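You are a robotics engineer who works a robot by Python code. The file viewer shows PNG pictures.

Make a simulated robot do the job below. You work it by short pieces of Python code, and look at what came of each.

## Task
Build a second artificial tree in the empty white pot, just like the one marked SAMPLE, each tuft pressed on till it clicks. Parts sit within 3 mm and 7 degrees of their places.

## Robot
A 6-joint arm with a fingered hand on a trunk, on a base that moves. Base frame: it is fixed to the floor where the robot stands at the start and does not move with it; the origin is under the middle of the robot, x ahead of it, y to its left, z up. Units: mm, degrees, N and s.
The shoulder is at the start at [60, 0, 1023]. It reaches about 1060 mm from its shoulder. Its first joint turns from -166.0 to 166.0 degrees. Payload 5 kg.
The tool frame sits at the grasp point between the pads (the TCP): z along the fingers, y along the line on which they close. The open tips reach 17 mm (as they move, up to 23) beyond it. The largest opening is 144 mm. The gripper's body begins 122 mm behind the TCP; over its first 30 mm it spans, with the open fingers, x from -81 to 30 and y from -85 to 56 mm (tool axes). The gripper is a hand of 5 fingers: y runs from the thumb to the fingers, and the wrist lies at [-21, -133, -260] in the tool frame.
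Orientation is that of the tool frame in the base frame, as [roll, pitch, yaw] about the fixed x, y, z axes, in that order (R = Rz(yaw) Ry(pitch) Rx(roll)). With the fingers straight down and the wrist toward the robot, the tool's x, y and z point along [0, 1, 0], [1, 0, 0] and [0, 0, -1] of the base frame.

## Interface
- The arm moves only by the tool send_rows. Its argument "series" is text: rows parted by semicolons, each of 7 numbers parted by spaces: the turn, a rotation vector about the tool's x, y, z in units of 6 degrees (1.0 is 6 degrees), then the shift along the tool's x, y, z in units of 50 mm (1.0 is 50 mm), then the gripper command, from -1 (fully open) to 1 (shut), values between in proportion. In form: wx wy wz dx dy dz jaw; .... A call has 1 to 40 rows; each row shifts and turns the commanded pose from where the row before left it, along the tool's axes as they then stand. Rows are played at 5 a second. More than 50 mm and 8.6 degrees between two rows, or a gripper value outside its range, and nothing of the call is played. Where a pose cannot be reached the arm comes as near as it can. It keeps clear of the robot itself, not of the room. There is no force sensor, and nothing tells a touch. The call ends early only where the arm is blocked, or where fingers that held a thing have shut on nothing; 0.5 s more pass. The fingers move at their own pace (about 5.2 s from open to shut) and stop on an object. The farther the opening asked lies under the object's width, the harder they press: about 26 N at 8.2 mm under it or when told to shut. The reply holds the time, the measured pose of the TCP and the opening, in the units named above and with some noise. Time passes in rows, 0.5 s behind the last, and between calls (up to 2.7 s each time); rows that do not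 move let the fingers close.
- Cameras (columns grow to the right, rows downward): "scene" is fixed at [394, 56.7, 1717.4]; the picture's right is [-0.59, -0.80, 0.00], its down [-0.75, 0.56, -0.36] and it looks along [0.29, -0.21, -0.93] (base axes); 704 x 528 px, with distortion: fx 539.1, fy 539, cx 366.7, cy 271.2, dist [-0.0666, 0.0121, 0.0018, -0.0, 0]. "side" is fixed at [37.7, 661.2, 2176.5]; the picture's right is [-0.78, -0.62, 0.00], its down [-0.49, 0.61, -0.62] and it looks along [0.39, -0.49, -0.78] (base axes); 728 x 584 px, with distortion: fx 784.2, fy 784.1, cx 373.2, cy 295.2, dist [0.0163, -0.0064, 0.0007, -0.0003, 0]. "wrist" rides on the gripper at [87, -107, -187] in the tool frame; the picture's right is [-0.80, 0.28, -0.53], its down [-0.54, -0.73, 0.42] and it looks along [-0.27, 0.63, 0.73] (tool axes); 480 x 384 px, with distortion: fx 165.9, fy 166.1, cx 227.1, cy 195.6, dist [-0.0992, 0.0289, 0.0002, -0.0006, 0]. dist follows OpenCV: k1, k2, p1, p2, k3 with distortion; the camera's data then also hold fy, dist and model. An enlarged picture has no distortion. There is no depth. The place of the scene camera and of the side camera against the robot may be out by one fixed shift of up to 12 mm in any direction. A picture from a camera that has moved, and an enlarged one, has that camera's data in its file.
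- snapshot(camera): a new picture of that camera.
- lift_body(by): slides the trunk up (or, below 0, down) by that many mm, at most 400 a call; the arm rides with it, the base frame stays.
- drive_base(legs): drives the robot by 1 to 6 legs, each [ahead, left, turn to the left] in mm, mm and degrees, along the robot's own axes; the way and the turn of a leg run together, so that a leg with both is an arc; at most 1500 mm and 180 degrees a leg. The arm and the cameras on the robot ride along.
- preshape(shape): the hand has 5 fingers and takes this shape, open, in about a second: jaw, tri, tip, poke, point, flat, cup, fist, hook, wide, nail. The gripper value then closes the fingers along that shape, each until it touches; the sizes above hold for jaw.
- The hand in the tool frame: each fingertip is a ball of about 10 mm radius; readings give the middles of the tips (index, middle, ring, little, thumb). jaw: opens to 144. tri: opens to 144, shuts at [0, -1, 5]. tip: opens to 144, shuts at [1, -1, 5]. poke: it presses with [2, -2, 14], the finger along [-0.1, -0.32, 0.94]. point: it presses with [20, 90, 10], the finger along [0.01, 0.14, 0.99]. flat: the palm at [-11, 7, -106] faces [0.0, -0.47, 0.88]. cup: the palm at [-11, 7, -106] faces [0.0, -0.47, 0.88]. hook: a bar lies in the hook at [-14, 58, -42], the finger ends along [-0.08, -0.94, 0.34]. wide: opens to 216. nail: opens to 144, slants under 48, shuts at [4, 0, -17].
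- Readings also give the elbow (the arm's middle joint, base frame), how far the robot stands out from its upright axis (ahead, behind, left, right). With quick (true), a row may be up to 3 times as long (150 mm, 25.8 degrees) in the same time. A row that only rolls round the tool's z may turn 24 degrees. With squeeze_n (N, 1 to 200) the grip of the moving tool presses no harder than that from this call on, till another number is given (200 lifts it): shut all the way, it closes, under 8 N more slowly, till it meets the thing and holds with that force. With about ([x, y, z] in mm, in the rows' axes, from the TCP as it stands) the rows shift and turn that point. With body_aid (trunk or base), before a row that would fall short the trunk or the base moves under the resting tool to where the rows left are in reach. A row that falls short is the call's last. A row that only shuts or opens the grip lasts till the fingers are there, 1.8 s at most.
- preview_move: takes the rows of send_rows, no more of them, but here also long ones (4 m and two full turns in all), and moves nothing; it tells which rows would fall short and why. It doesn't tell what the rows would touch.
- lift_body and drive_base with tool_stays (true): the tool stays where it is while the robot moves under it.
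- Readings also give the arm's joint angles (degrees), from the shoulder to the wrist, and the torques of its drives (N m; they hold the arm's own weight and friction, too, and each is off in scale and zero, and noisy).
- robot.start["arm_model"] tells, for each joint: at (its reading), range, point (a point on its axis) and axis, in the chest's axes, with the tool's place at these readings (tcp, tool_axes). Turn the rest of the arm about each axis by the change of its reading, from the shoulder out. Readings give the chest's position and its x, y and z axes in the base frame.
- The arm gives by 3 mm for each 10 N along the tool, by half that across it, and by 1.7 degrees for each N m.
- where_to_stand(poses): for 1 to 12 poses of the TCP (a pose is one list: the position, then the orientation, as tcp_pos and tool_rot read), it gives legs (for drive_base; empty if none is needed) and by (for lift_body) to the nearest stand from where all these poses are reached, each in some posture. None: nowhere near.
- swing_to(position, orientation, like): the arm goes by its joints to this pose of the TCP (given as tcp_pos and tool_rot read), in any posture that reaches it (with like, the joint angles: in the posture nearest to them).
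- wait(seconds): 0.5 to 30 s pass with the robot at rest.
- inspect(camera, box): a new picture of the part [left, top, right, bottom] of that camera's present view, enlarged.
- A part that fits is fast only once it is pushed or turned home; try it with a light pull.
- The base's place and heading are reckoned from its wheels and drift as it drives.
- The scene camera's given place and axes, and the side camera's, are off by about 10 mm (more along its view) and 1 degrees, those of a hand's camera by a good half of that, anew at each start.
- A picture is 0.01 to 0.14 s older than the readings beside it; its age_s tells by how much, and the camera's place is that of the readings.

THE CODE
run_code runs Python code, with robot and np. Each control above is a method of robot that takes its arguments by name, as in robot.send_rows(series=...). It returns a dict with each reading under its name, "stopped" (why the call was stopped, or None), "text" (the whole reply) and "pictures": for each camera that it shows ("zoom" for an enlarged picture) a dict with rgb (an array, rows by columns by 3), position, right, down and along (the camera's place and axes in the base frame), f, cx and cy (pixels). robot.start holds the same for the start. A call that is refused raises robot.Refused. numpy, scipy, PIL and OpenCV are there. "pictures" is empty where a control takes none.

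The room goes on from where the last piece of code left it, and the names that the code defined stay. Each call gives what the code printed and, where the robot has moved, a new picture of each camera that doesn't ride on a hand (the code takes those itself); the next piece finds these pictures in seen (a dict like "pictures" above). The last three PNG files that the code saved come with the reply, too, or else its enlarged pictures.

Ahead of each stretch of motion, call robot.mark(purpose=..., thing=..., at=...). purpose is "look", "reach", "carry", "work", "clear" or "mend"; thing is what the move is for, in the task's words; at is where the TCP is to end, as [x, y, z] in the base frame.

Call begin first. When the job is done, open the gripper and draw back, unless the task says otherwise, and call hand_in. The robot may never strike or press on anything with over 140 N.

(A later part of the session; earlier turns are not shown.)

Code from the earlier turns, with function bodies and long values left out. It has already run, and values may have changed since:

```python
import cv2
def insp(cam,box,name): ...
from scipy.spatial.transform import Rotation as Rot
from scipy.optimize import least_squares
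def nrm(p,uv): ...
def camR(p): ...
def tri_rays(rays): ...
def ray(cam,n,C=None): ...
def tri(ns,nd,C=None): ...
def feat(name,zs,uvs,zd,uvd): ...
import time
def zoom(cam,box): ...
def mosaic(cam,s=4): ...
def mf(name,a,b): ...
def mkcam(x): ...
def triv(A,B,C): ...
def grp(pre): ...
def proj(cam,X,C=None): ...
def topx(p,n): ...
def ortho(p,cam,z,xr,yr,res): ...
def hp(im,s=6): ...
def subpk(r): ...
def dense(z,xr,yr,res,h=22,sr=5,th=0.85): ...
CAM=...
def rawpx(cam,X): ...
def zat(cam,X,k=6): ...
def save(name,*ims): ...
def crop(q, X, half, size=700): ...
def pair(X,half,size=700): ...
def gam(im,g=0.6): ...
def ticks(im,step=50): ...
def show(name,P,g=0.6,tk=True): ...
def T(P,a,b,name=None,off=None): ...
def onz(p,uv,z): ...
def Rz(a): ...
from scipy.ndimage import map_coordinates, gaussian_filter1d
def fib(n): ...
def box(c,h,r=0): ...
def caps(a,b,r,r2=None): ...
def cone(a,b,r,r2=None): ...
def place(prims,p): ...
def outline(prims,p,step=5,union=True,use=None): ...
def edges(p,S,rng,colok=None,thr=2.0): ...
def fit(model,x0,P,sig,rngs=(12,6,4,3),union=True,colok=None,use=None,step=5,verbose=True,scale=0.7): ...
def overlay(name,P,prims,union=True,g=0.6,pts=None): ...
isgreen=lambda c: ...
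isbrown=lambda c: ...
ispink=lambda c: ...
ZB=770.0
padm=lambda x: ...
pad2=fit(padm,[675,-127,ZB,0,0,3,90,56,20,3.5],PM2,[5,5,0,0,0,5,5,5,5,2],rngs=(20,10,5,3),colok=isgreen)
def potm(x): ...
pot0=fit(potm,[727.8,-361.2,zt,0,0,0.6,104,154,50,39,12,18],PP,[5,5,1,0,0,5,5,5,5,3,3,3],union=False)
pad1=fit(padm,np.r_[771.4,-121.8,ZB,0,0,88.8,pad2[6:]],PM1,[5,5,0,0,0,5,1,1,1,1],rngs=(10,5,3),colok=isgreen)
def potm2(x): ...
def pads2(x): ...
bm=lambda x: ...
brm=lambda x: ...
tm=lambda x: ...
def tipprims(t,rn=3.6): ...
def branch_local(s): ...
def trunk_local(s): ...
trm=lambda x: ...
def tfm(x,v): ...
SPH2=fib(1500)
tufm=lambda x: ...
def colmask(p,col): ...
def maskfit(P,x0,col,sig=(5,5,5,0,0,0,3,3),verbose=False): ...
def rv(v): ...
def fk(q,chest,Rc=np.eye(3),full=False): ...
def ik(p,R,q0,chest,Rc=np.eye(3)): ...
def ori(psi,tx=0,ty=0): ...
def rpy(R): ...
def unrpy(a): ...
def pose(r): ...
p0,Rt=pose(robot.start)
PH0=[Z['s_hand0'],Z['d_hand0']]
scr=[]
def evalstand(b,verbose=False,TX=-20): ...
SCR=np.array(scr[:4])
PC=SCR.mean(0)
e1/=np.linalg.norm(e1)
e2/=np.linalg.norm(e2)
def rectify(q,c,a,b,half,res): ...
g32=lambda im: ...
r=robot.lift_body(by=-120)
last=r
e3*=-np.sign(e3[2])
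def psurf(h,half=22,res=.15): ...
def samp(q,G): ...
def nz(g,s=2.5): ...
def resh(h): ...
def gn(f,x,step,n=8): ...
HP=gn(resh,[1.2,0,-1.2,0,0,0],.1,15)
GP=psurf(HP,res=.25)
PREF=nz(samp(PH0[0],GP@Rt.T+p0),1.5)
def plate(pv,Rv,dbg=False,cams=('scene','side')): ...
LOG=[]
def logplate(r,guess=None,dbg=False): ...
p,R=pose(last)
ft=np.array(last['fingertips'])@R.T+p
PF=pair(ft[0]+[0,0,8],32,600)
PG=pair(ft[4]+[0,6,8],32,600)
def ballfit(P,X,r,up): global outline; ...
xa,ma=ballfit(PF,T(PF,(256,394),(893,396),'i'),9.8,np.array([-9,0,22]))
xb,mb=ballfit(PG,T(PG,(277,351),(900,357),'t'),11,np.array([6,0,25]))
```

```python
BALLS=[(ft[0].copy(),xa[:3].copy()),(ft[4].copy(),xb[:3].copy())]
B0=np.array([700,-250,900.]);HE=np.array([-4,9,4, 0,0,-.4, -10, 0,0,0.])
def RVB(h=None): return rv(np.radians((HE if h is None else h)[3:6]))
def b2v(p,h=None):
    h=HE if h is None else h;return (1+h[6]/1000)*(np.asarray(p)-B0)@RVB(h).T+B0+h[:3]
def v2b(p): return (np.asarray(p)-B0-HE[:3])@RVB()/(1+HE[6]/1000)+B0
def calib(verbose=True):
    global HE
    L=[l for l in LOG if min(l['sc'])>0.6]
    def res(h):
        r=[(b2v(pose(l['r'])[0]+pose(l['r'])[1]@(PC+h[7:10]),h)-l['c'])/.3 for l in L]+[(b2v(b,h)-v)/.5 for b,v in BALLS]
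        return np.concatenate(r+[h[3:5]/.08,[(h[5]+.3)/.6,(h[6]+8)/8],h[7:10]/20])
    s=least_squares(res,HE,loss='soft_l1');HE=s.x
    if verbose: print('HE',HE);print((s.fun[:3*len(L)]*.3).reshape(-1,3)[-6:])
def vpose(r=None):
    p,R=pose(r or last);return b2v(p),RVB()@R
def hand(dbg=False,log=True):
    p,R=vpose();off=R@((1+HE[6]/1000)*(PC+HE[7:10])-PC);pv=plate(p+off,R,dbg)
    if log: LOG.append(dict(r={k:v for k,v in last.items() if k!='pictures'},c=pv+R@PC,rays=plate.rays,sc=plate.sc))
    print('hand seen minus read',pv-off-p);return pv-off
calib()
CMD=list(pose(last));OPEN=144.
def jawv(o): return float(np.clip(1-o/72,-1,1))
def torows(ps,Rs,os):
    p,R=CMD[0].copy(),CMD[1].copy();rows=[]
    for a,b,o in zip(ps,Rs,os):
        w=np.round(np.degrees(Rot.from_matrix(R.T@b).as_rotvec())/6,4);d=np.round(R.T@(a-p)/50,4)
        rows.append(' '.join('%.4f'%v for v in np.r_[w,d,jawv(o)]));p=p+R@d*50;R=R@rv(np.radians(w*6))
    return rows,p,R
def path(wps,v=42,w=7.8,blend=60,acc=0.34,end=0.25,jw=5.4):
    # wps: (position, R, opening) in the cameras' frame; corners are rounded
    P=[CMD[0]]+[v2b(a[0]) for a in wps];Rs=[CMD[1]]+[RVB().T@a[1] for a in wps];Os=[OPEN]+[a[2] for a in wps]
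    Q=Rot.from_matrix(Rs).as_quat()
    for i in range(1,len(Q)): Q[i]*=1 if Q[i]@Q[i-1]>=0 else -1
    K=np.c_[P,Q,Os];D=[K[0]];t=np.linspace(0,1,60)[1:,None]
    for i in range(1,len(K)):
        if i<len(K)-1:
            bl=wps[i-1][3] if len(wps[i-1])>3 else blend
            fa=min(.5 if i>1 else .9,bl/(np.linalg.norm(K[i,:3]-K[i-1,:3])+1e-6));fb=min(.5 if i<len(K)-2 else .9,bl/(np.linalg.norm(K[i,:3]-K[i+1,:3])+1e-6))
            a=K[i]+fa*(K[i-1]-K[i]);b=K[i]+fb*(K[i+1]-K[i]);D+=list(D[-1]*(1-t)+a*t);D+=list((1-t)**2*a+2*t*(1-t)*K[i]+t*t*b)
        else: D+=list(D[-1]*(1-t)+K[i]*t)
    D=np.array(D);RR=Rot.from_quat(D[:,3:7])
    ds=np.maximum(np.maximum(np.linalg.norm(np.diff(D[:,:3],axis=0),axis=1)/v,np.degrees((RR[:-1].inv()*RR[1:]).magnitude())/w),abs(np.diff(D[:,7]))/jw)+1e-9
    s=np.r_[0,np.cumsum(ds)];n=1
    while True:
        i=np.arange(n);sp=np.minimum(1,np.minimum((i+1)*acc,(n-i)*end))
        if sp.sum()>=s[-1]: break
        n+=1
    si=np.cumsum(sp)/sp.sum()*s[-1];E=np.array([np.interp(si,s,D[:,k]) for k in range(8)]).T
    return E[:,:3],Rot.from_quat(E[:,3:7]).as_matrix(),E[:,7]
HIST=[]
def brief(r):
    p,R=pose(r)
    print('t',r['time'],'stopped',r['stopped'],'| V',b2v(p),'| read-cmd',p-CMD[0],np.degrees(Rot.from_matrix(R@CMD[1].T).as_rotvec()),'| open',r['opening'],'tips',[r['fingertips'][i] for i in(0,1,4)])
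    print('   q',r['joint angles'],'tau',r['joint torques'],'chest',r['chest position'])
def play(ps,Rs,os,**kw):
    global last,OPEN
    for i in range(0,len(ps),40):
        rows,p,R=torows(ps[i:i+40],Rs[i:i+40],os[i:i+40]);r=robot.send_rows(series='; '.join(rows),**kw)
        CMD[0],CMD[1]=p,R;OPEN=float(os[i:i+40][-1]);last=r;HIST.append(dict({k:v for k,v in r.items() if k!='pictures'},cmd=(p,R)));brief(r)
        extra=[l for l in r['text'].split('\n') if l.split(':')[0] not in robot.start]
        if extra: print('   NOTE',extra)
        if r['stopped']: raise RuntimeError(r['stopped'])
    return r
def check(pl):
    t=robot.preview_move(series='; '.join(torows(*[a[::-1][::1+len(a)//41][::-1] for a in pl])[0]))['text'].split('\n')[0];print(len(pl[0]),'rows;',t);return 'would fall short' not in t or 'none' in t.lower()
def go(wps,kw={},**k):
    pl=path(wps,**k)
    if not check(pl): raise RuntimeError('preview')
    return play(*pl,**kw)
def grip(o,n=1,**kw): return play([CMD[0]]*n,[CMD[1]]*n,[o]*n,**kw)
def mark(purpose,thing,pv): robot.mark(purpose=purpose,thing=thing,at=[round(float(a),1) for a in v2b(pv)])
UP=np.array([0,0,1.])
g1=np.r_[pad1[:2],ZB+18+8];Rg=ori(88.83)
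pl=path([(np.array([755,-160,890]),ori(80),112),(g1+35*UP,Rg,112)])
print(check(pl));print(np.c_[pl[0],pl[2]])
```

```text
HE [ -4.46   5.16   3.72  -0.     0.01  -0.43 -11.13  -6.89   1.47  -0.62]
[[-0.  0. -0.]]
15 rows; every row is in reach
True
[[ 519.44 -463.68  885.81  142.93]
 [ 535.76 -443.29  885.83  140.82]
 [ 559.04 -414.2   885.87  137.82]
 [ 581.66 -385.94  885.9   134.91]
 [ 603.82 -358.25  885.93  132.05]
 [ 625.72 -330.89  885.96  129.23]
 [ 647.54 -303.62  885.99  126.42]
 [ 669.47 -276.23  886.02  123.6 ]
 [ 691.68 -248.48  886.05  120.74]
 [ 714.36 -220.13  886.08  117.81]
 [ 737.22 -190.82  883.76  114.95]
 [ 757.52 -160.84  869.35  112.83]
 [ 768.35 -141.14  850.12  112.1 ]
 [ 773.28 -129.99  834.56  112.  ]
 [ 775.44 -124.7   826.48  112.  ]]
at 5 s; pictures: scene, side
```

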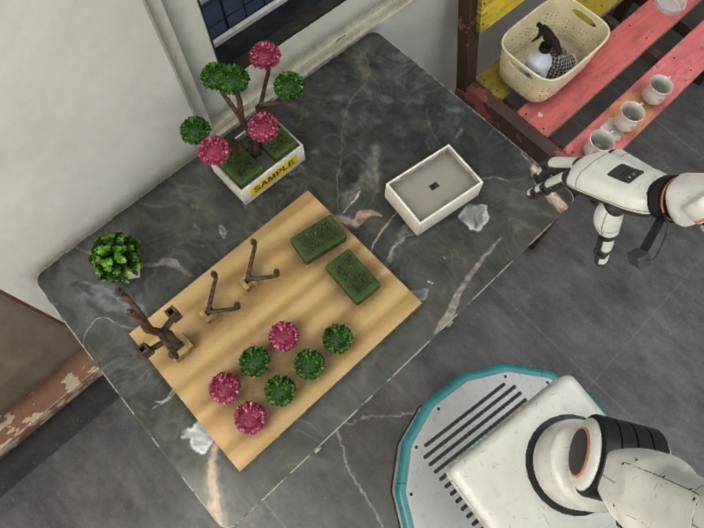

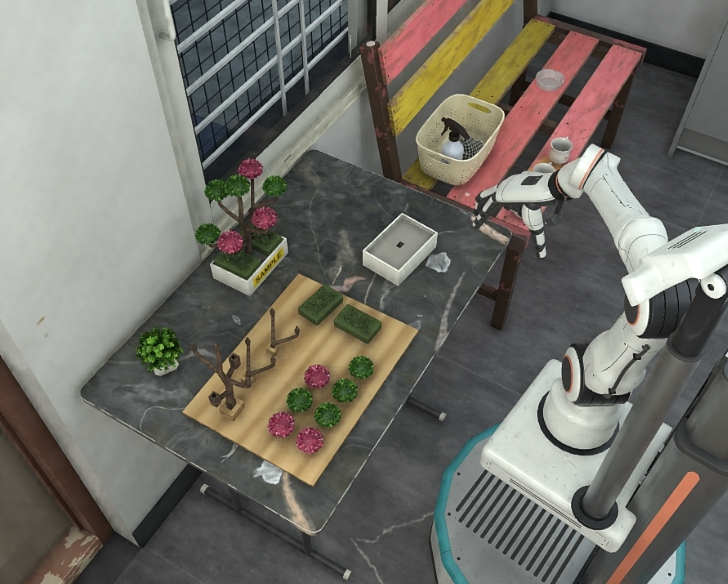

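```python
mark('reach','moss pad',g1)
play(*pl);hand(True);calib()
p,R=vpose();P=pair(p,90);overlay('a',P,padm(pad1),pts=np.array(last['fingertips'])[[0,1,4]]*.99@R.T+p)
```

```text
t 9.1 stopped None | V [ 768.65 -120.88  831.62] | read-cmd [-2.44  0.6   0.62] [ 0.2   0.01 -0.06] | open 110.8 tips [[11.1, 66.4, 4.9], [-13.3, 65.8, 5.3], [0.4, -67.1, 4.2]]
   q [0.0, 30.1, 0.0, 79.7, 13.4, 87.8, -127.4] tau [0.55, -30.31, -0.35, -14.51, 2.22, 1.49, -0.03] chest [120.6, -261.2, 902.0]
   NOTE ["joints allow a turn about the tool's z of: [60.0, -40.0]"]
plate score [0.97 0.95] miss 0.14
hand seen minus read [ 0.84  0.84 -1.72]
HE [-4.2   5.71  2.98 -0.14  0.09 -0.4  -9.27 -7.25  1.28 -0.02]
[[ 0.    0.01 -0.19]
 [ 0.   -0.01  0.19]]
at 9 s; pictures: scene, side, plate.png, a.png
```

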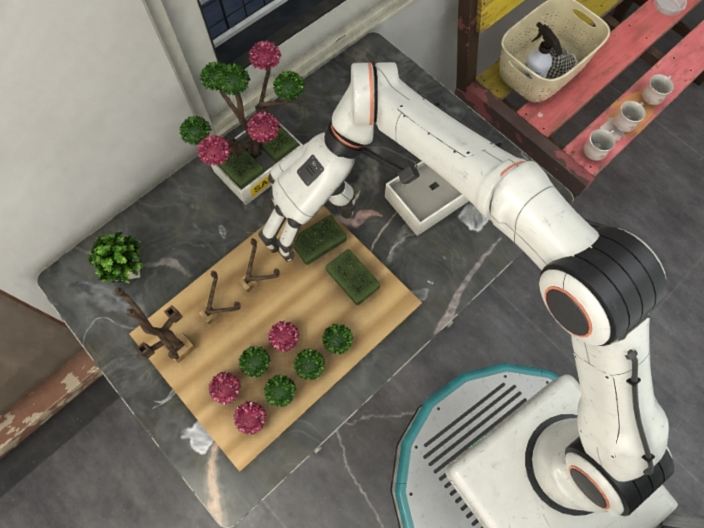

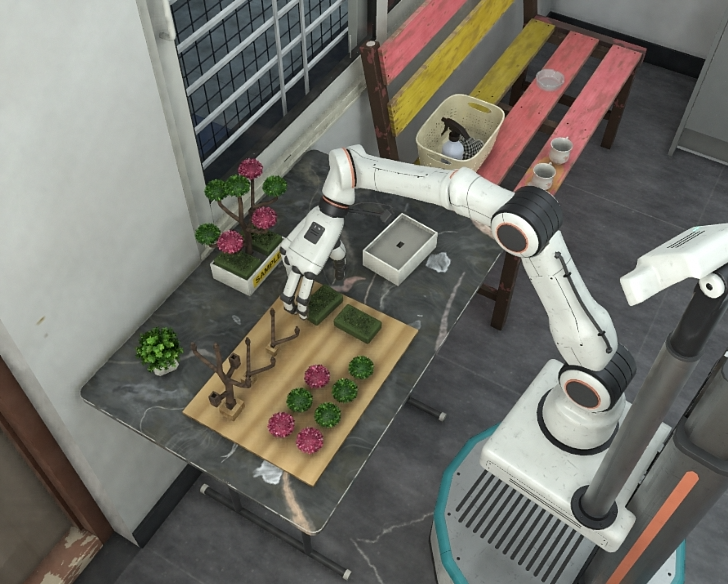

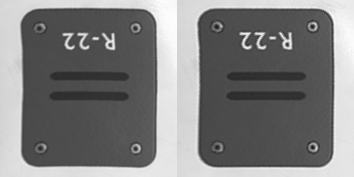

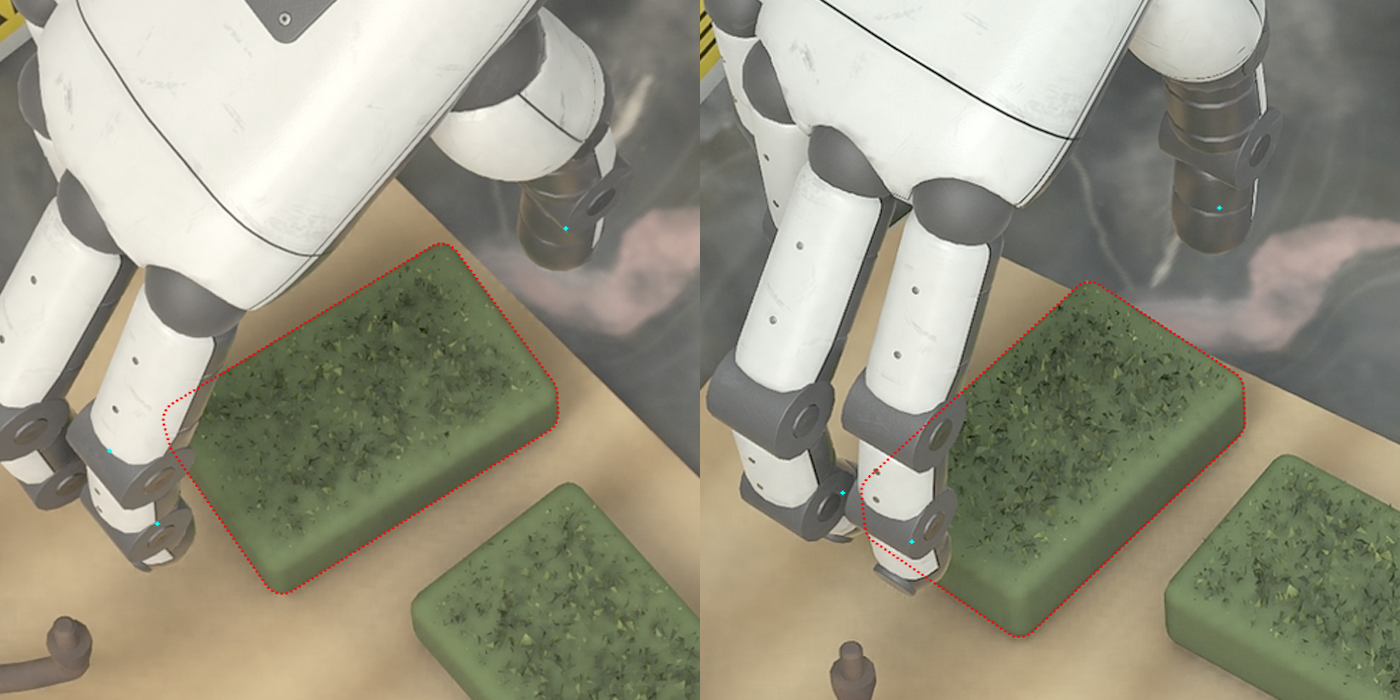

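```python
print(LOG[-1]['c']);hand();print(LOG[-1]['c'])
def rest():
    global last
    last=robot.wait(seconds=0.5);HIST.append(dict({k:v for k,v in last.items() if k!='pictures'},cmd=(CMD[0].copy(),CMD[1].copy())));brief(last)
rest();hand();print(LOG[-1]['c'])
for r in [LOG[0]['r'],HIST[0],last]:
    p,R=fk(r['joint angles'],r['chest position'],np.array(r['chest axes']).T);print(p-r['tcp_pos'],rpy(R),r['tool_rot'])
print(robot.preview_move(series='0 0 0 0 0 0 %f'%jawv(112))['text']);print(np.array(last['fingertips'])@CMD[1].T+CMD[0]);p,R=pose(last);print(np.array(last['fingertips'])@R.T+p)
```

```text
[ 787.99 -134.32  995.39]
plate score [0.97 0.95] miss 0.12
hand seen minus read [ 0.07 -0.01 -0.27]
[ 788.06 -134.34  995.3 ]
t 9.6 stopped None | V [ 768.88 -120.24  830.05] | read-cmd [-2.44  0.6   0.32] [ 0.2   0.11 -0.06] | open 110.8 tips [[11.1, 66.4, 4.9], [-13.3, 65.8, 5.3], [0.4, -67.1, 4.2]]
   q [0.0, 30.2, 0.0, 79.6, 13.3, 87.9, -127.3] tau [0.55, -30.47, -0.32, -14.32, 2.31, 1.42, -0.07] chest [120.6, -261.2, 902.0]
plate score [0.97 0.95] miss 0.04
hand seen minus read [-0.14  0.09  0.22]
[ 788.14 -134.24  995.47]
[-1.07  0.05  0.72] [179.98   0.02  90.22] [-180.0, 0.0, 90.2]
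[-1.52  0.11 -1.14] [179.74  -0.01 179.34] [179.8, 0.0, 179.2]
[-1.58 -0.05 -1.33] [179.79  -0.16 179.3 ] [179.8, -0.1, 179.2]
every row is in reach
fingertips at the last pose, as now bent (base frame): [[763.0, -58.0, 822.0], [788.0, -59.0, 822.0], [809.0, -135.0, 906.0], [826.0, -137.0, 915.0], [773.0, -192.0, 823.0]]
[[ 765.2   -58.16  821.58]
 [ 789.59  -59.08  821.18]
 [ 809.49 -134.74  905.09]
 [ 827.36 -137.37  915.09]
 [ 774.17 -191.79  822.28]]
[[ 762.82  -57.53  822.15]
 [ 787.21  -58.47  821.71]
 [ 807.2  -134.45  905.31]
 [ 825.08 -137.14  915.27]
 [ 771.66 -191.17  822.37]]
at 10 s; pictures: scene, side, 170_zoom.png, 172_zoom.png, 173_zoom.png
```

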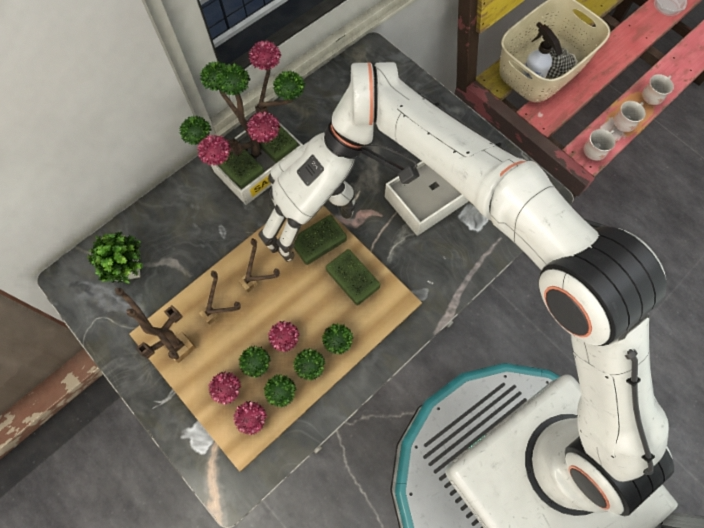

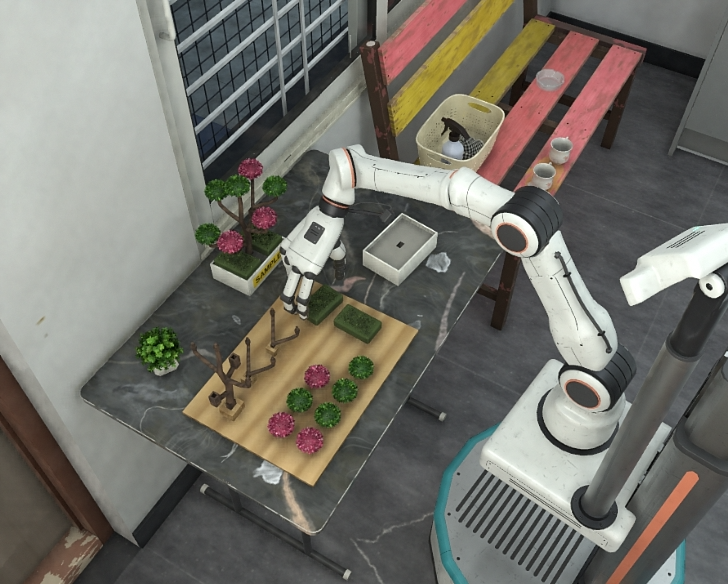

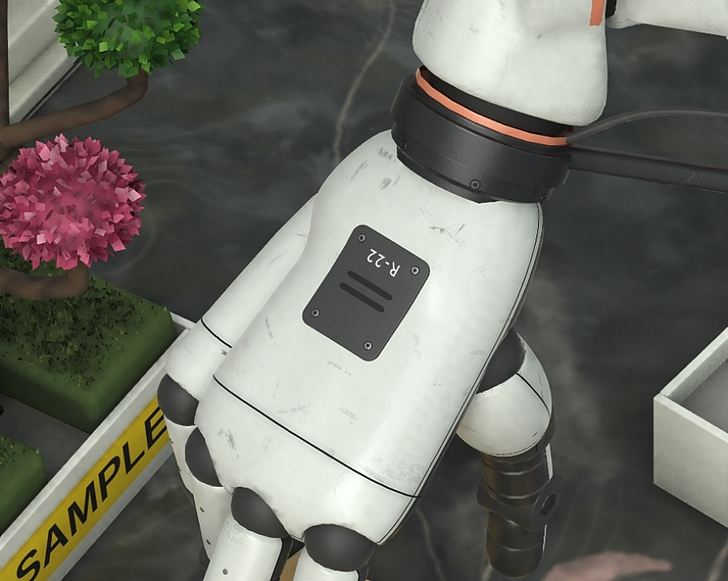

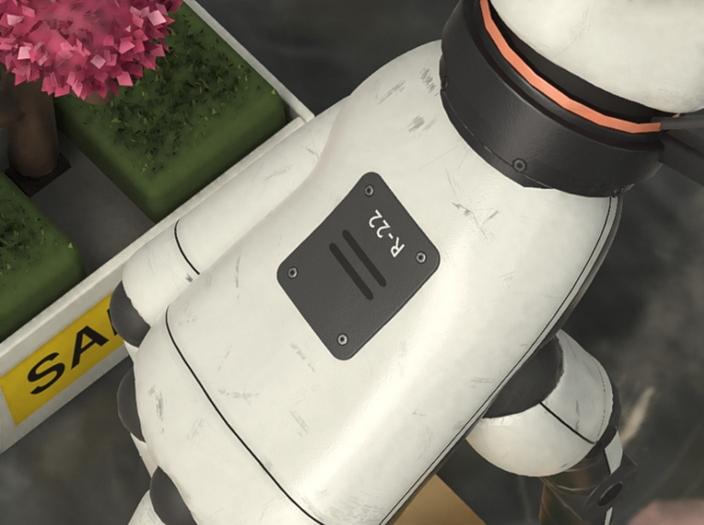

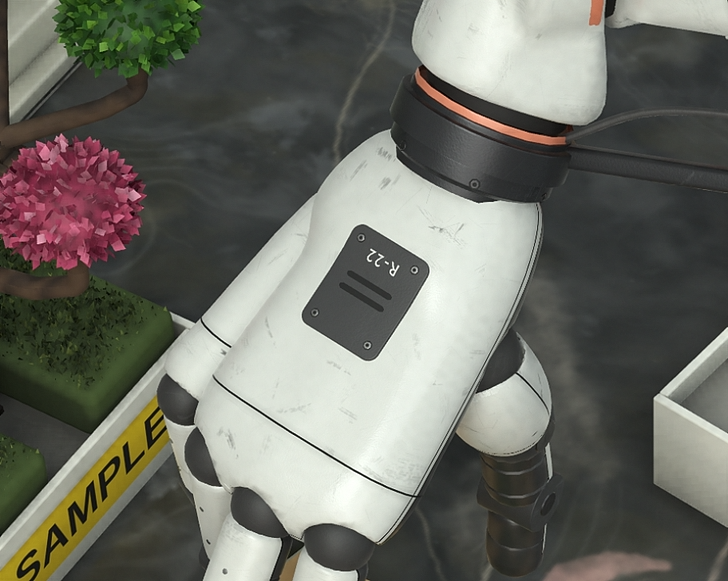

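```python
import ast
def sync(N=12,L=300,verbose=True):
    rng=np.random.default_rng(int(time.time()*10)%9999);tips=np.array(last['fingertips']);Aa=[];Bb=[]
    for i in range(N):
        d=rng.normal(size=3) if i%2==0 else -d+rng.normal(size=3)*.05
        d=np.round(d/np.linalg.norm(d)*L/50,4)
        t=robot.preview_move(series='0 0 0 %.4f %.4f %.4f %.4f'%(*d,jawv(OPEN)))['text']
        Bb.append(ast.literal_eval(t.split('(base frame): ')[1].split('\n')[0]));Aa.append(tips+d*50)
    Aa=np.vstack(Aa);Bb=np.vstack(Bb);R=Rot.align_vectors(Bb-Bb.mean(0),Aa-Aa.mean(0))[0].as_matrix();p=Bb.mean(0)-R@Aa.mean(0)
    if verbose: print('sync',p-CMD[0],np.degrees(Rot.from_matrix(R@CMD[1].T).as_rotvec()),'rms',(Aa@R.T+p-Bb).std().round(2))
    CMD[0],CMD[1]=p,R
t=time.time();sync();print(time.time()-t);sync();brief(last)
p,R=vpose();ftb=np.array(last['fingertips'])@pose(last)[1].T+pose(last)[0]
PG=pair(b2v(ftb[4])+[0,0,8],25,400);xb,mb=ballfit(PG,b2v(ftb[4])+[0,1,0],11,np.array([0,0,25]));print(xb[:3]-b2v(ftb[4]));overlay('a',PG,mb)
```

```text
sync [-1.33 -0.06  0.31] [0.04 0.04 0.04] rms 0.48
2.0472474098205566
sync [0.02 0.07 0.16] [-0.01 -0.02 -0.01] rms 0.5
t 9.6 stopped None | V [ 768.88 -120.24  830.05] | read-cmd [-1.12  0.59 -0.15] [ 0.17  0.09 -0.08] | open 110.8 tips [[11.1, 66.4, 4.9], [-13.3, 65.8, 5.3], [0.4, -67.1, 4.2]]
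   q [0.0, 30.2, 0.0, 79.6, 13.3, 87.9, -127.3] tau [0.55, -30.47, -0.32, -14.32, 2.31, 1.42, -0.07] chest [120.6, -261.2, 902.0]
fit [ 768.52 -185.59  824.61   10.91   -3.01    1.15] 
   sd [0.06 0.06 0.12 0.02 0.44 0.48] n [67, 76] med 0.64
[ 1.45  1.09 -1.21]
at 10 s; pictures: scene, side, a.png
```

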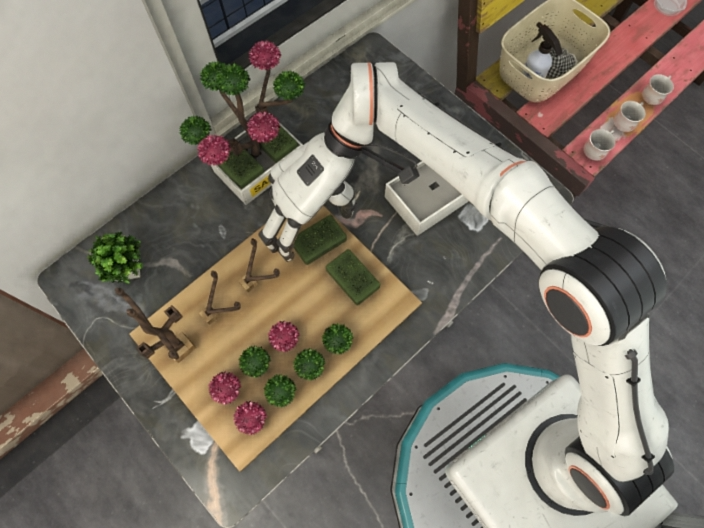

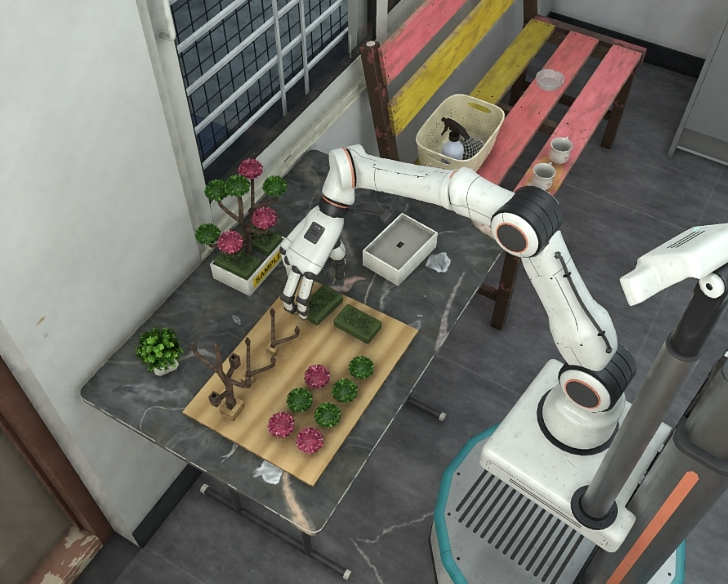

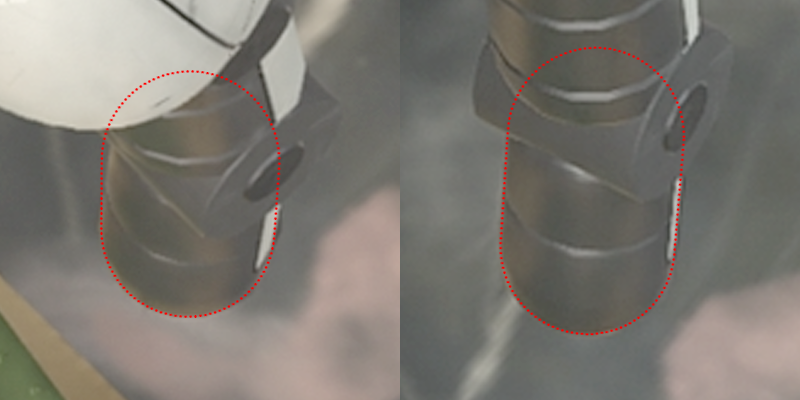

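```python
BALLS.append((ftb[4].copy(),xb[:3].copy()));del LOG[2];calib()
g1=np.r_[pad1[:2],793.2]
go([(g1,Rg,112)],v=20);grip(80,1,squeeze_n=14)
hp1=hand()
P=pair(np.r_[pad1[:2],785],75,500);x=fit(padm,pad1,P,[3,3,.3,.3,.3,3,0,0,0,0],colok=isgreen,rngs=(10,5,3));overlay('a',P,padm(x))
```

```text
HE [-3.68  6.17  2.86 -0.06  0.15 -0.33 -6.97 -6.54  0.67  0.02]
[[-0.09  0.16 -0.1 ]
 [ 0.01  0.09  0.29]
 [ 0.14  0.   -0.12]]
5 rows; every row is in reach
t 10.9 stopped None | V [ 768.73 -121.42  792.41] | read-cmd [-2.34  0.06 -0.8 ] [0.15 0.45 0.04] | open 110.8 tips [[11.1, 66.4, 4.9], [-13.3, 65.8, 5.3], [0.4, -67.1, 4.2]]
   q [0.3, 32.1, 0.0, 82.0, 15.7, 83.8, -128.8] tau [0.85, -31.87, -0.32, -13.8, 2.31, 1.39, -0.12] chest [120.7, -261.2, 902.0]
   NOTE ["joints allow a turn about the tool's z of: [60.0, -40.0]"]
t 12.2 stopped None | V [ 770.32 -121.93  793.3 ] | read-cmd [-0.74 -0.44  0.1 ] [0.14 0.35 0.04] | open 87.6 tips [[12.1, 54.5, 6.4], [-11.7, 54.6, 4.9], [0.3, -56.6, 4.0]]
   q [0.3, 32.1, 0.0, 82.1, 15.7, 83.8, -128.9] tau [0.58, -31.27, -0.48, -13.95, 2.25, 1.46, -0.09] chest [120.7, -261.2, 902.0]
   NOTE ["joints allow a turn about the tool's z of: [60.0, -40.0]"]
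plate score [0.97 0.95] miss 0.1
hand seen minus read [-1.    0.07  0.09]
fit [ 771.31 -122.8   770.37   -0.19    0.15   89.14   92.92   57.28   24.48    5.05] 
   sd [0.11 0.1  0.2  0.23 0.19 0.11 0.   0.   0.   0.  ] n [56, 112] med 0.18
at 12 s; pictures: scene, side, a.png
```

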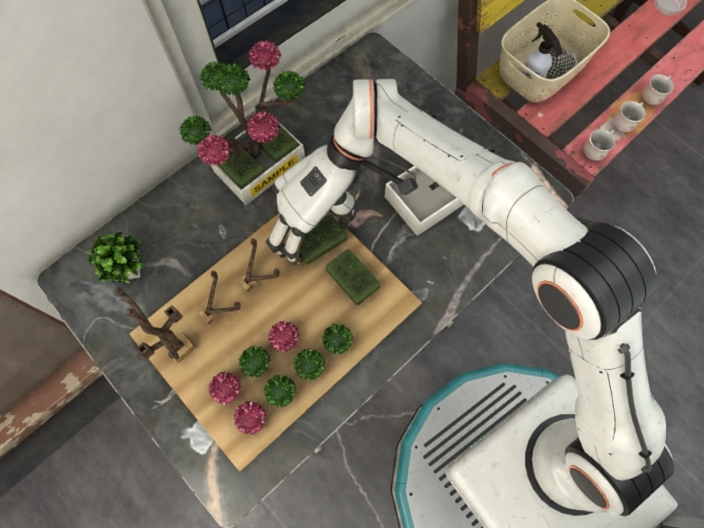

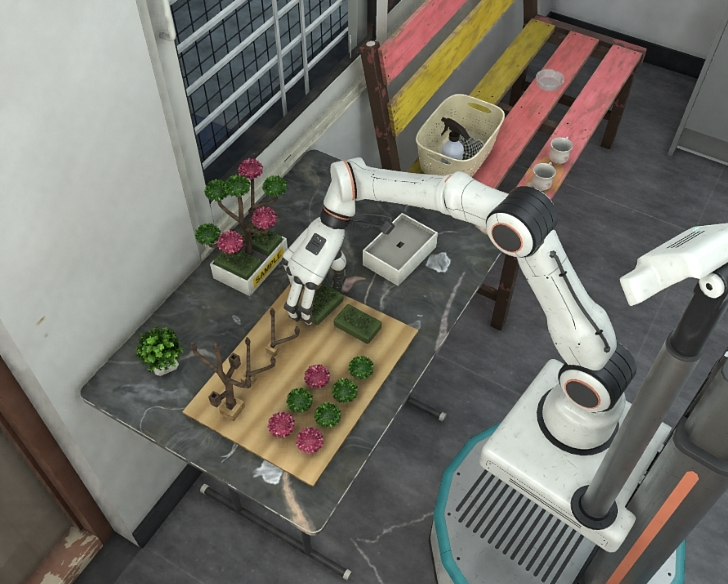

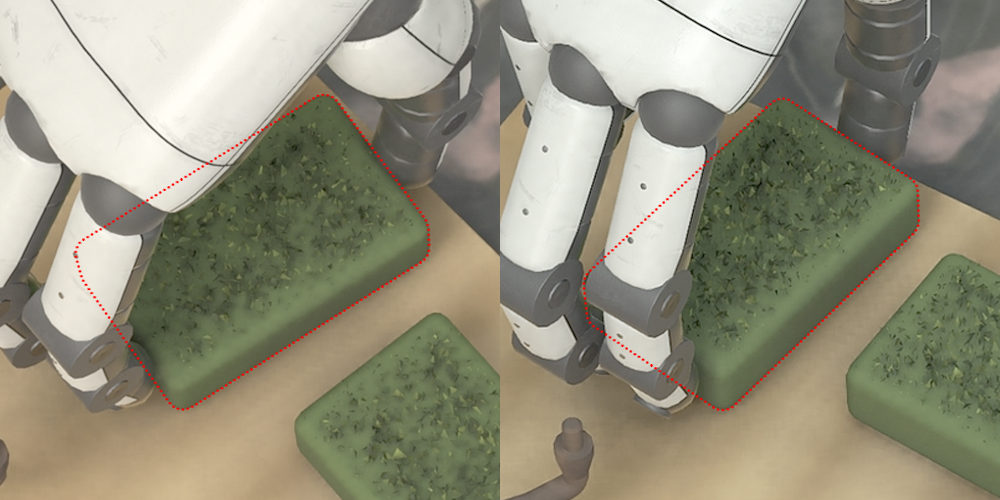

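```python
def xR(x): return Rot.from_euler('xyz',x[3:6],degrees=True).as_matrix()
def cmdv(): return b2v(CMD[0]),RVB()@CMD[1]
def rel(x,h=None):
    p,R=h or vpose();return R.T@(x[:3]-p),R.T@xR(x)
def handfor(rl,pos,Ro):
    R=Ro@rl[1].T;return np.asarray(pos)-R@rl[0],R
def objnow(rl,h=None):
    p,R=h or vpose();return np.r_[p+R@rl[0],rpy(R@rl[1])]
RL=rel(x);ZF=pot0[2]+pot0[9]
tgt=tfm(pot0,[0,-42.6,pot0[9]]);ph,Rh=handfor(RL,tgt,Rz(pot0[5]))
mark('carry','moss pad',ph+3*UP)
go([(g1+[0,-4,75],ori(85),80,40),(ph+[0,25,48],Rz(4)@Rh,80,40),(ph+19*UP,Rh,80)])
hand();x0=np.r_[objnow(RL),pad1[6:]];print('pred',x0[:6],'target',tgt)
P=pair(x0[:3]+[0,10,5],80,600);x=fit(padm,x0,P,[3,3,1,2,2,3,0,0,0,0],colok=isgreen,rngs=(10,5,3));overlay('a',P,padm(x))
```

```text
15 rows; every row is in reach
t 16.3 stopped None | V [ 728.01 -401.77  846.33] | read-cmd [-0.79  0.61  2.17] [-0.21 -0.06  0.01] | open 87.7 tips [[12.1, 54.5, 6.4], [-13.5, 54.3, 4.2], [0.9, -56.0, 3.6]]
   q [22.6, 4.4, 0.0, 112.6, 18.8, 35.7, -51.8] tau [0.29, -22.34, -0.45, -15.97, 0.87, -1.26, -0.06] chest [120.1, -261.7, 902.0]
   NOTE ["joints allow a turn about the tool's z of: [0.0, -100.0]"]
plate score [0.89 0.76] miss 0.27
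hand seen minus read [ 0.81 -0.56 -1.5 ]
pred [ 727.25 -402.78  823.39   -0.21   -0.05    0.13] target [ 728.   -403.31  802.24]
fit [ 728.   -402.91  821.95    0.25   -0.49   -0.17   92.92   57.28   24.48    5.05] 
   sd [0.08 0.11 0.16 0.16 0.15 0.1  0.   0.   0.   0.  ] n [157, 173] med 0.21
at 16 s; pictures: scene, side, a.png
```

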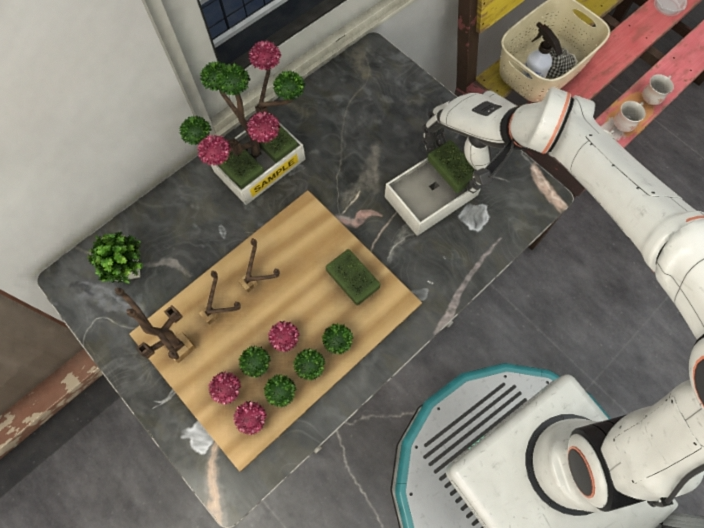

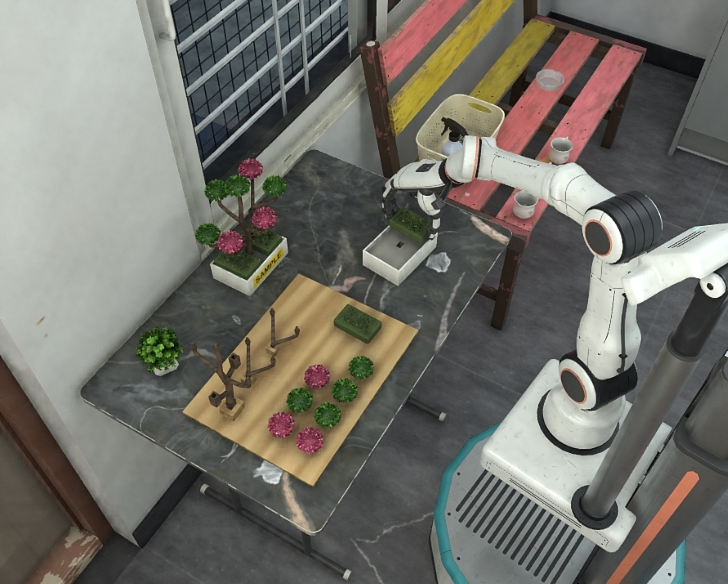

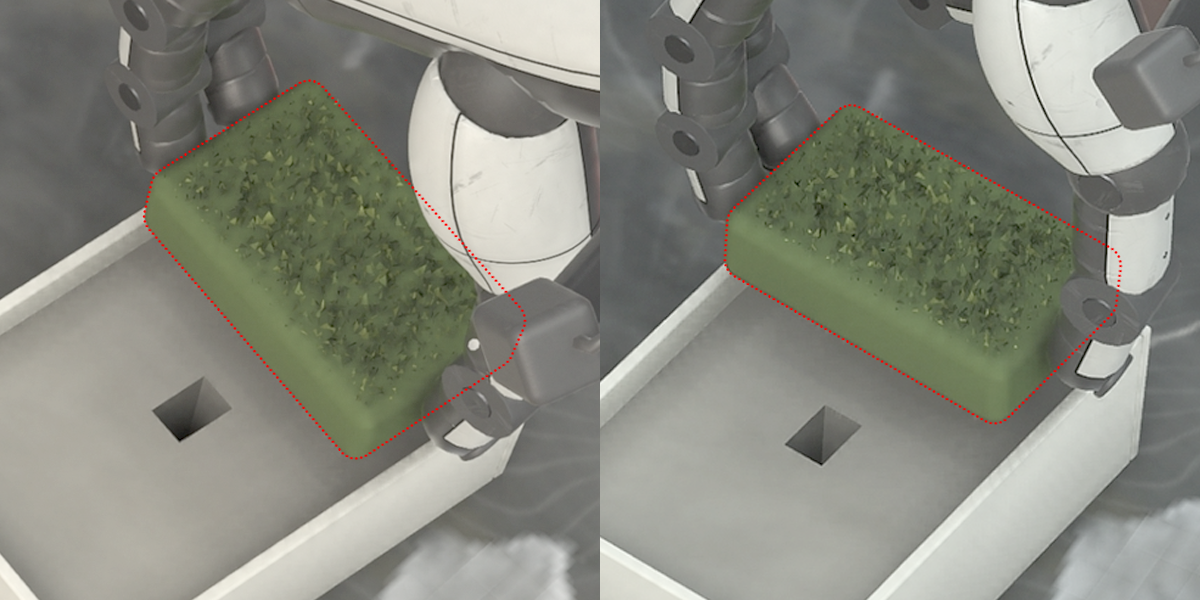

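```python
pc,Rc=cmdv()
go([(pc+[0,-.3,-15.8],Rz(.3)@Rc,80)],v=10)
mark('clear','moss pad',pc+30*UP)
grip(102)
g2=np.r_[pad2[:2],794.0];Rg=ori(pad2[5])
mark('reach','moss pad',g2)
go([(pc+[0,0,32],Rc,108,25),(g2+[0,-10,70],Rg,110,45),(g2+22*UP,Rg,110)])
hand()
P=pair(tgt+[0,25,5],90,600);x=fit(padm,np.r_[tgt,0,0,0,pad1[6:]],P,[3,3,1,1,1,3,0,0,0,0],colok=isgreen,rngs=(6,4,3));overlay('a',P,padm(np.r_[tgt,0,0,pot0[5],pad1[6:]])+potm(pot0),False)
```

```text
4 rows; every row is in reach
t 17.4 stopped None | V [ 729.06 -402.48  830.63] | read-cmd [0.26 0.2  2.27] [-0.2  -0.16 -0.29] | open 87.6 tips [[12.5, 54.0, 5.3], [-13.5, 54.3, 4.2], [0.9, -56.0, 3.6]]
   q [22.7, 5.5, 0.0, 113.8, 21.4, 33.4, -53.4] tau [-0.09, -21.14, -0.46, -14.44, 0.75, -1.02, -0.03] chest [122.5, -261.4, 903.1]
   NOTE ["joints allow a turn about the tool's z of: [0.0, -100.0]"]
t 18.9 stopped None | V [ 728.06 -402.38  828.65] | read-cmd [-0.74  0.3   0.27] [-0.2  -0.06 -0.19] | open 101.8 tips [[12.3, 61.2, 5.4], [-11.9, 60.8, 4.6], [0.9, -63.0, 4.2]]
   q [22.6, 5.6, 0.0, 113.8, 21.4, 33.3, -53.5] tau [0.58, -22.51, -0.27, -15.51, 0.93, -1.16, -0.09] chest [122.6, -261.4, 903.0]
   NOTE ["joints allow a turn about the tool's z of: [0.0, -100.0]"]
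11 rows; every row is in reach
t 22.2 stopped None | V [ 673.91 -129.98  816.21] | read-cmd [0.73 0.55 0.22] [-0.06  0.15 -0.07] | open 108.2 tips [[12.9, 65.3, 6.0], [-12.2, 64.7, 4.9], [0.1, -66.4, 4.0]]
   q [-14.1, -5.1, 0.0, 127.4, -22.0, 25.2, 16.1] tau [0.84, -16.77, -0.38, -15.7, -0.25, -2.04, -0.13] chest [122.6, -259.9, 903.4]
   NOTE ["joints allow a turn about the tool's z of: [0.0, 0.0]"]
plate score [0.94 0.86] miss 0.08
hand seen minus read [ 0.13 -0.56 -0.73]
fit [ 728.45 -402.83  801.19    0.38   -0.35   -0.2    92.92   57.28   24.48    5.05] 
   sd [0.1  0.13 0.2  0.19 0.17 0.11 0.   0.   0.   0.  ] n [188, 128] med 0.13
at 22 s; pictures: scene, side, a.png
```

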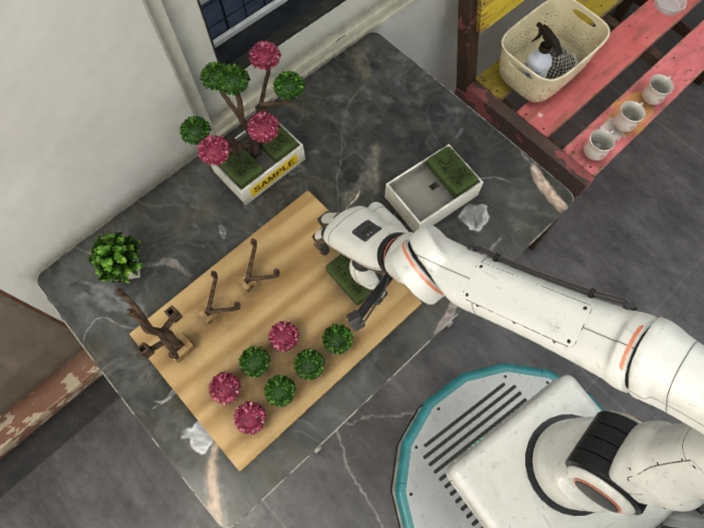

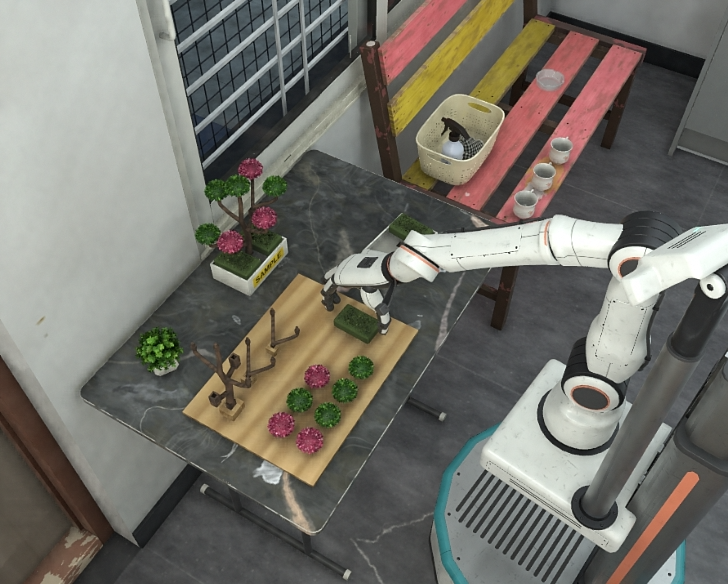

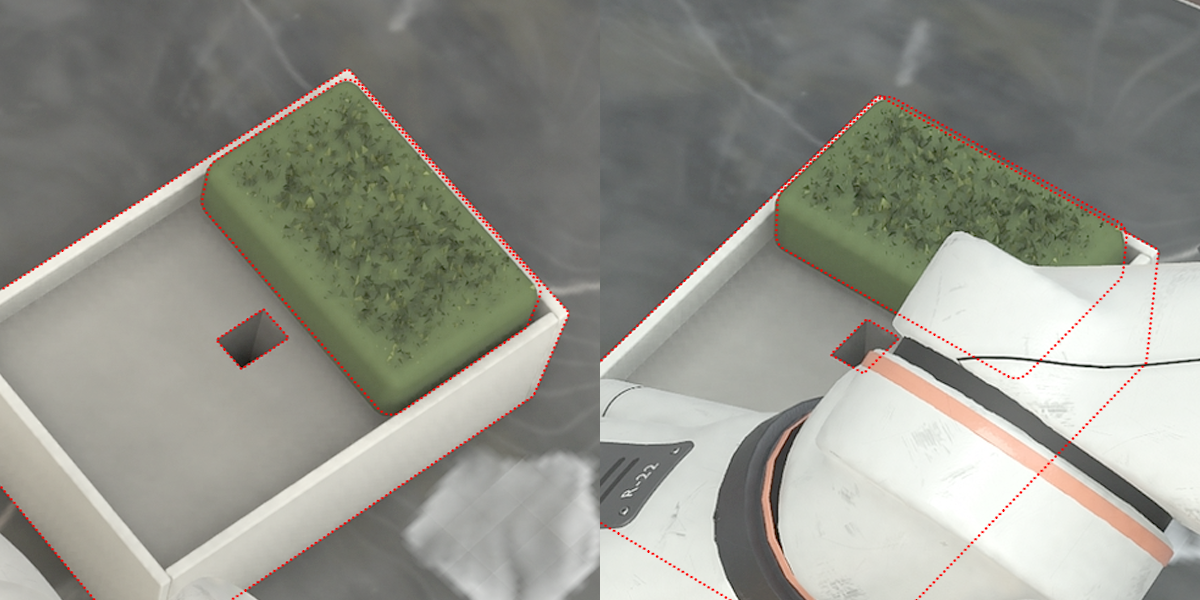

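```python
for l in LOG[-3:]: l['sc']=[0,0]   # readings taken before the arm had settled
go([(g2,Rg,110)],v=18);grip(80,1,squeeze_n=14)
RL=rel(np.r_[pad2[:3]-[1,0,0],pad2[3:6]],cmdv())
tgt=tfm(pot0,[0,42.6,pot0[9]]);ph,Rh=handfor(RL,tgt,Rz(pot0[5]))
mark('carry','moss pad',ph+3*UP)
go([(g2+[0,-4,75],Rg,80,40),(ph+[0,15,45],Rh,80,40),(ph+19*UP,Rh,80)])
rest();hand();x0=np.r_[objnow(RL),pad1[6:]];print('pred',x0[:6],'target',tgt)
P=pair(x0[:3]+[0,0,5],80,500);x=fit(padm,x0,P,[3,3,1,2,2,3,0,0,0,0],colok=isgreen,rngs=(10,5,3));overlay('a',P,padm(x))
```

```text
4 rows; every row is in reach
t 23.4 stopped None | V [ 672.66 -130.2   794.77] | read-cmd [-0.53  0.33  0.77] [-0.06  0.15 -0.17] | open 108.2 tips [[12.9, 65.3, 6.0], [-12.2, 64.7, 4.9], [0.1, -66.4, 4.0]]
   q [-14.1, -3.3, 0.0, 129.1, -23.7, 21.4, 19.9] tau [0.43, -17.26, -0.38, -14.98, -0.38, -2.01, -0.03] chest [122.6, -259.9, 903.4]
   NOTE ["joints allow a turn about the tool's z of: [0.0, 0.0]"]
t 24.7 stopped None | V [ 672.66 -130.2   794.86] | read-cmd [-0.53  0.33  0.87] [-0.06  0.15 -0.17] | open 88.3 tips [[12.8, 54.1, 5.4], [-12.1, 53.8, 4.9], [0.3, -56.5, 3.4]]
   q [-14.1, -3.3, 0.0, 129.1, -23.7, 21.4, 19.9] tau [0.59, -17.38, -0.5, -15.17, -0.24, -1.94, -0.09] chest [122.6, -259.9, 903.4]
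   NOTE ["joints allow a turn about the tool's z of: [0.0, 0.0]"]
9 rows; every row is in reach
t 26.1 stopped stopped in row 5: the held thing left the tool; the commanded pose is now the measured one | V [ 702.01 -222.55  868.66] | read-cmd [-27.62  96.13  23.61] [0.64 0.27 2.14] | open 77.2 tips [[13.1, 49.7, 6.4], [-12.6, 50.4, 4.8], [-0.5, -50.3, 4.4]]
   q [-0.2, -6.1, 0.0, 120.3, -4.5, 33.6, -13.5] tau [-0.14, -18.09, -0.4, -16.04, 0.27, -1.96, -0.11] chest [122.8, -260.3, 903.4]
   NOTE ["joints allow a turn about the tool's z of: [0.0, 0.0]", 'stopped in row 5: the held thing left the tool; the commanded pose is now the measured one']
Traceback (most recent call last):
  File "code32", line 7, in <module>
    go([(g2+[0,-4,75],Rg,80,40),(ph+[0,15,45],Rh,80,40),(ph+19*UP,Rh,80)])
    ~~^^^^^^^^^^^^^^^^^^^^^^^^^^^^^^^^^^^^^^^^^^^^^^^^^^^^^^^^^^^^^^^^^^^^
  File "code25", line 71, in go
    return play(*pl,**kw)
  File "code25", line 64, in play
    if r['stopped']: raise RuntimeError(r['stopped'])
                     ^^^^^^^^^^^^^^^^^^^^^^^^^^^^^^^^
RuntimeError: stopped in row 5: the held thing left the tool; the commanded pose is now the measured one
at 26 s; pictures: scene, side
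```

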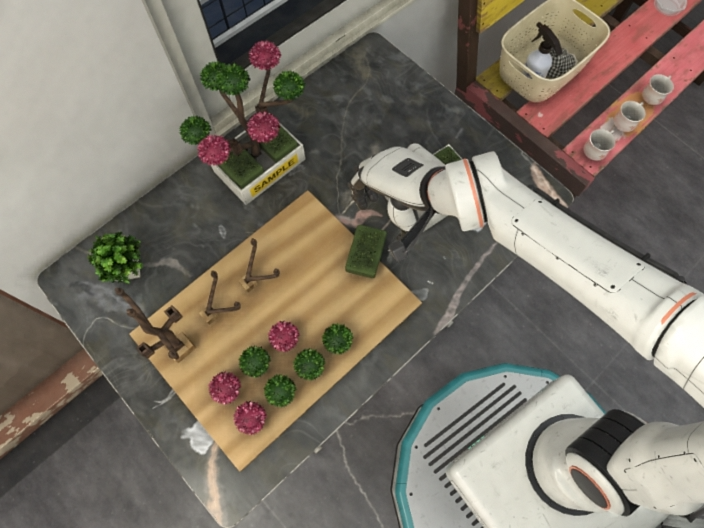

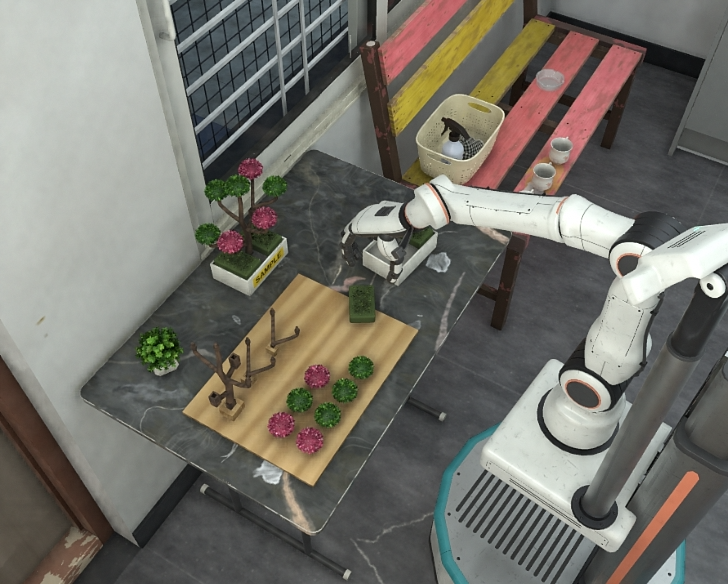

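```python
rest();CMD[:]=pose(last);sync();hand();calib()
c=tri(nrm(seen['scene'],(366,251)),nrm(seen['side'],(361,301)))[0];print(c)
P=pair(c,75,600);x=fit(padm,np.r_[c[:2],ZB,0,0,-50,pad2[6:]],P,[8,8,1,1,1,10,0,0,0,0],colok=isgreen,rngs=(30,20,10,5,3));overlay('a',P,padm(x))
```

```text
t 26.6 stopped None | V [ 701.81 -222.74  868.76] | read-cmd [-27.82  95.93  23.71] [0.64 0.27 2.14] | open 80.5 tips [[13.1, 49.7, 6.4], [-12.6, 50.4, 4.8], [0.6, -51.3, 5.6]]
   q [-0.1, -6.1, 0.0, 120.2, -4.5, 33.7, -13.6] tau [0.19, -17.5, -0.39, -16.02, 0.15, -2.0, -0.09] chest [122.6, -260.1, 903.4]
sync [-0.61  1.25  0.88] [ 0.02 -0.03  0.08] rms 0.5
plate score [0.91 0.79] miss 0.02
hand seen minus read [-0.05  0.17  1.12]
HE [-3.6   6.23  2.9  -0.05  0.15 -0.32 -6.62 -6.44  0.57 -0.04]
[[-0.14  0.18  0.01]
 [ 0.    0.09  0.43]
 [ 0.13  0.    0.03]
 [ 0.03 -0.03 -0.97]]
[ 697.21 -175.77  797.51]
fit [ 700.08 -179.41  770.44    0.24    0.16  -50.35   92.95   57.22   24.33    4.96] 
   sd [0.08 0.09 0.17 0.14 0.08 0.04 0.   0.   0.   0.  ] n [179, 214] med 0.45
at 27 s; pictures: scene, side, a.png
```

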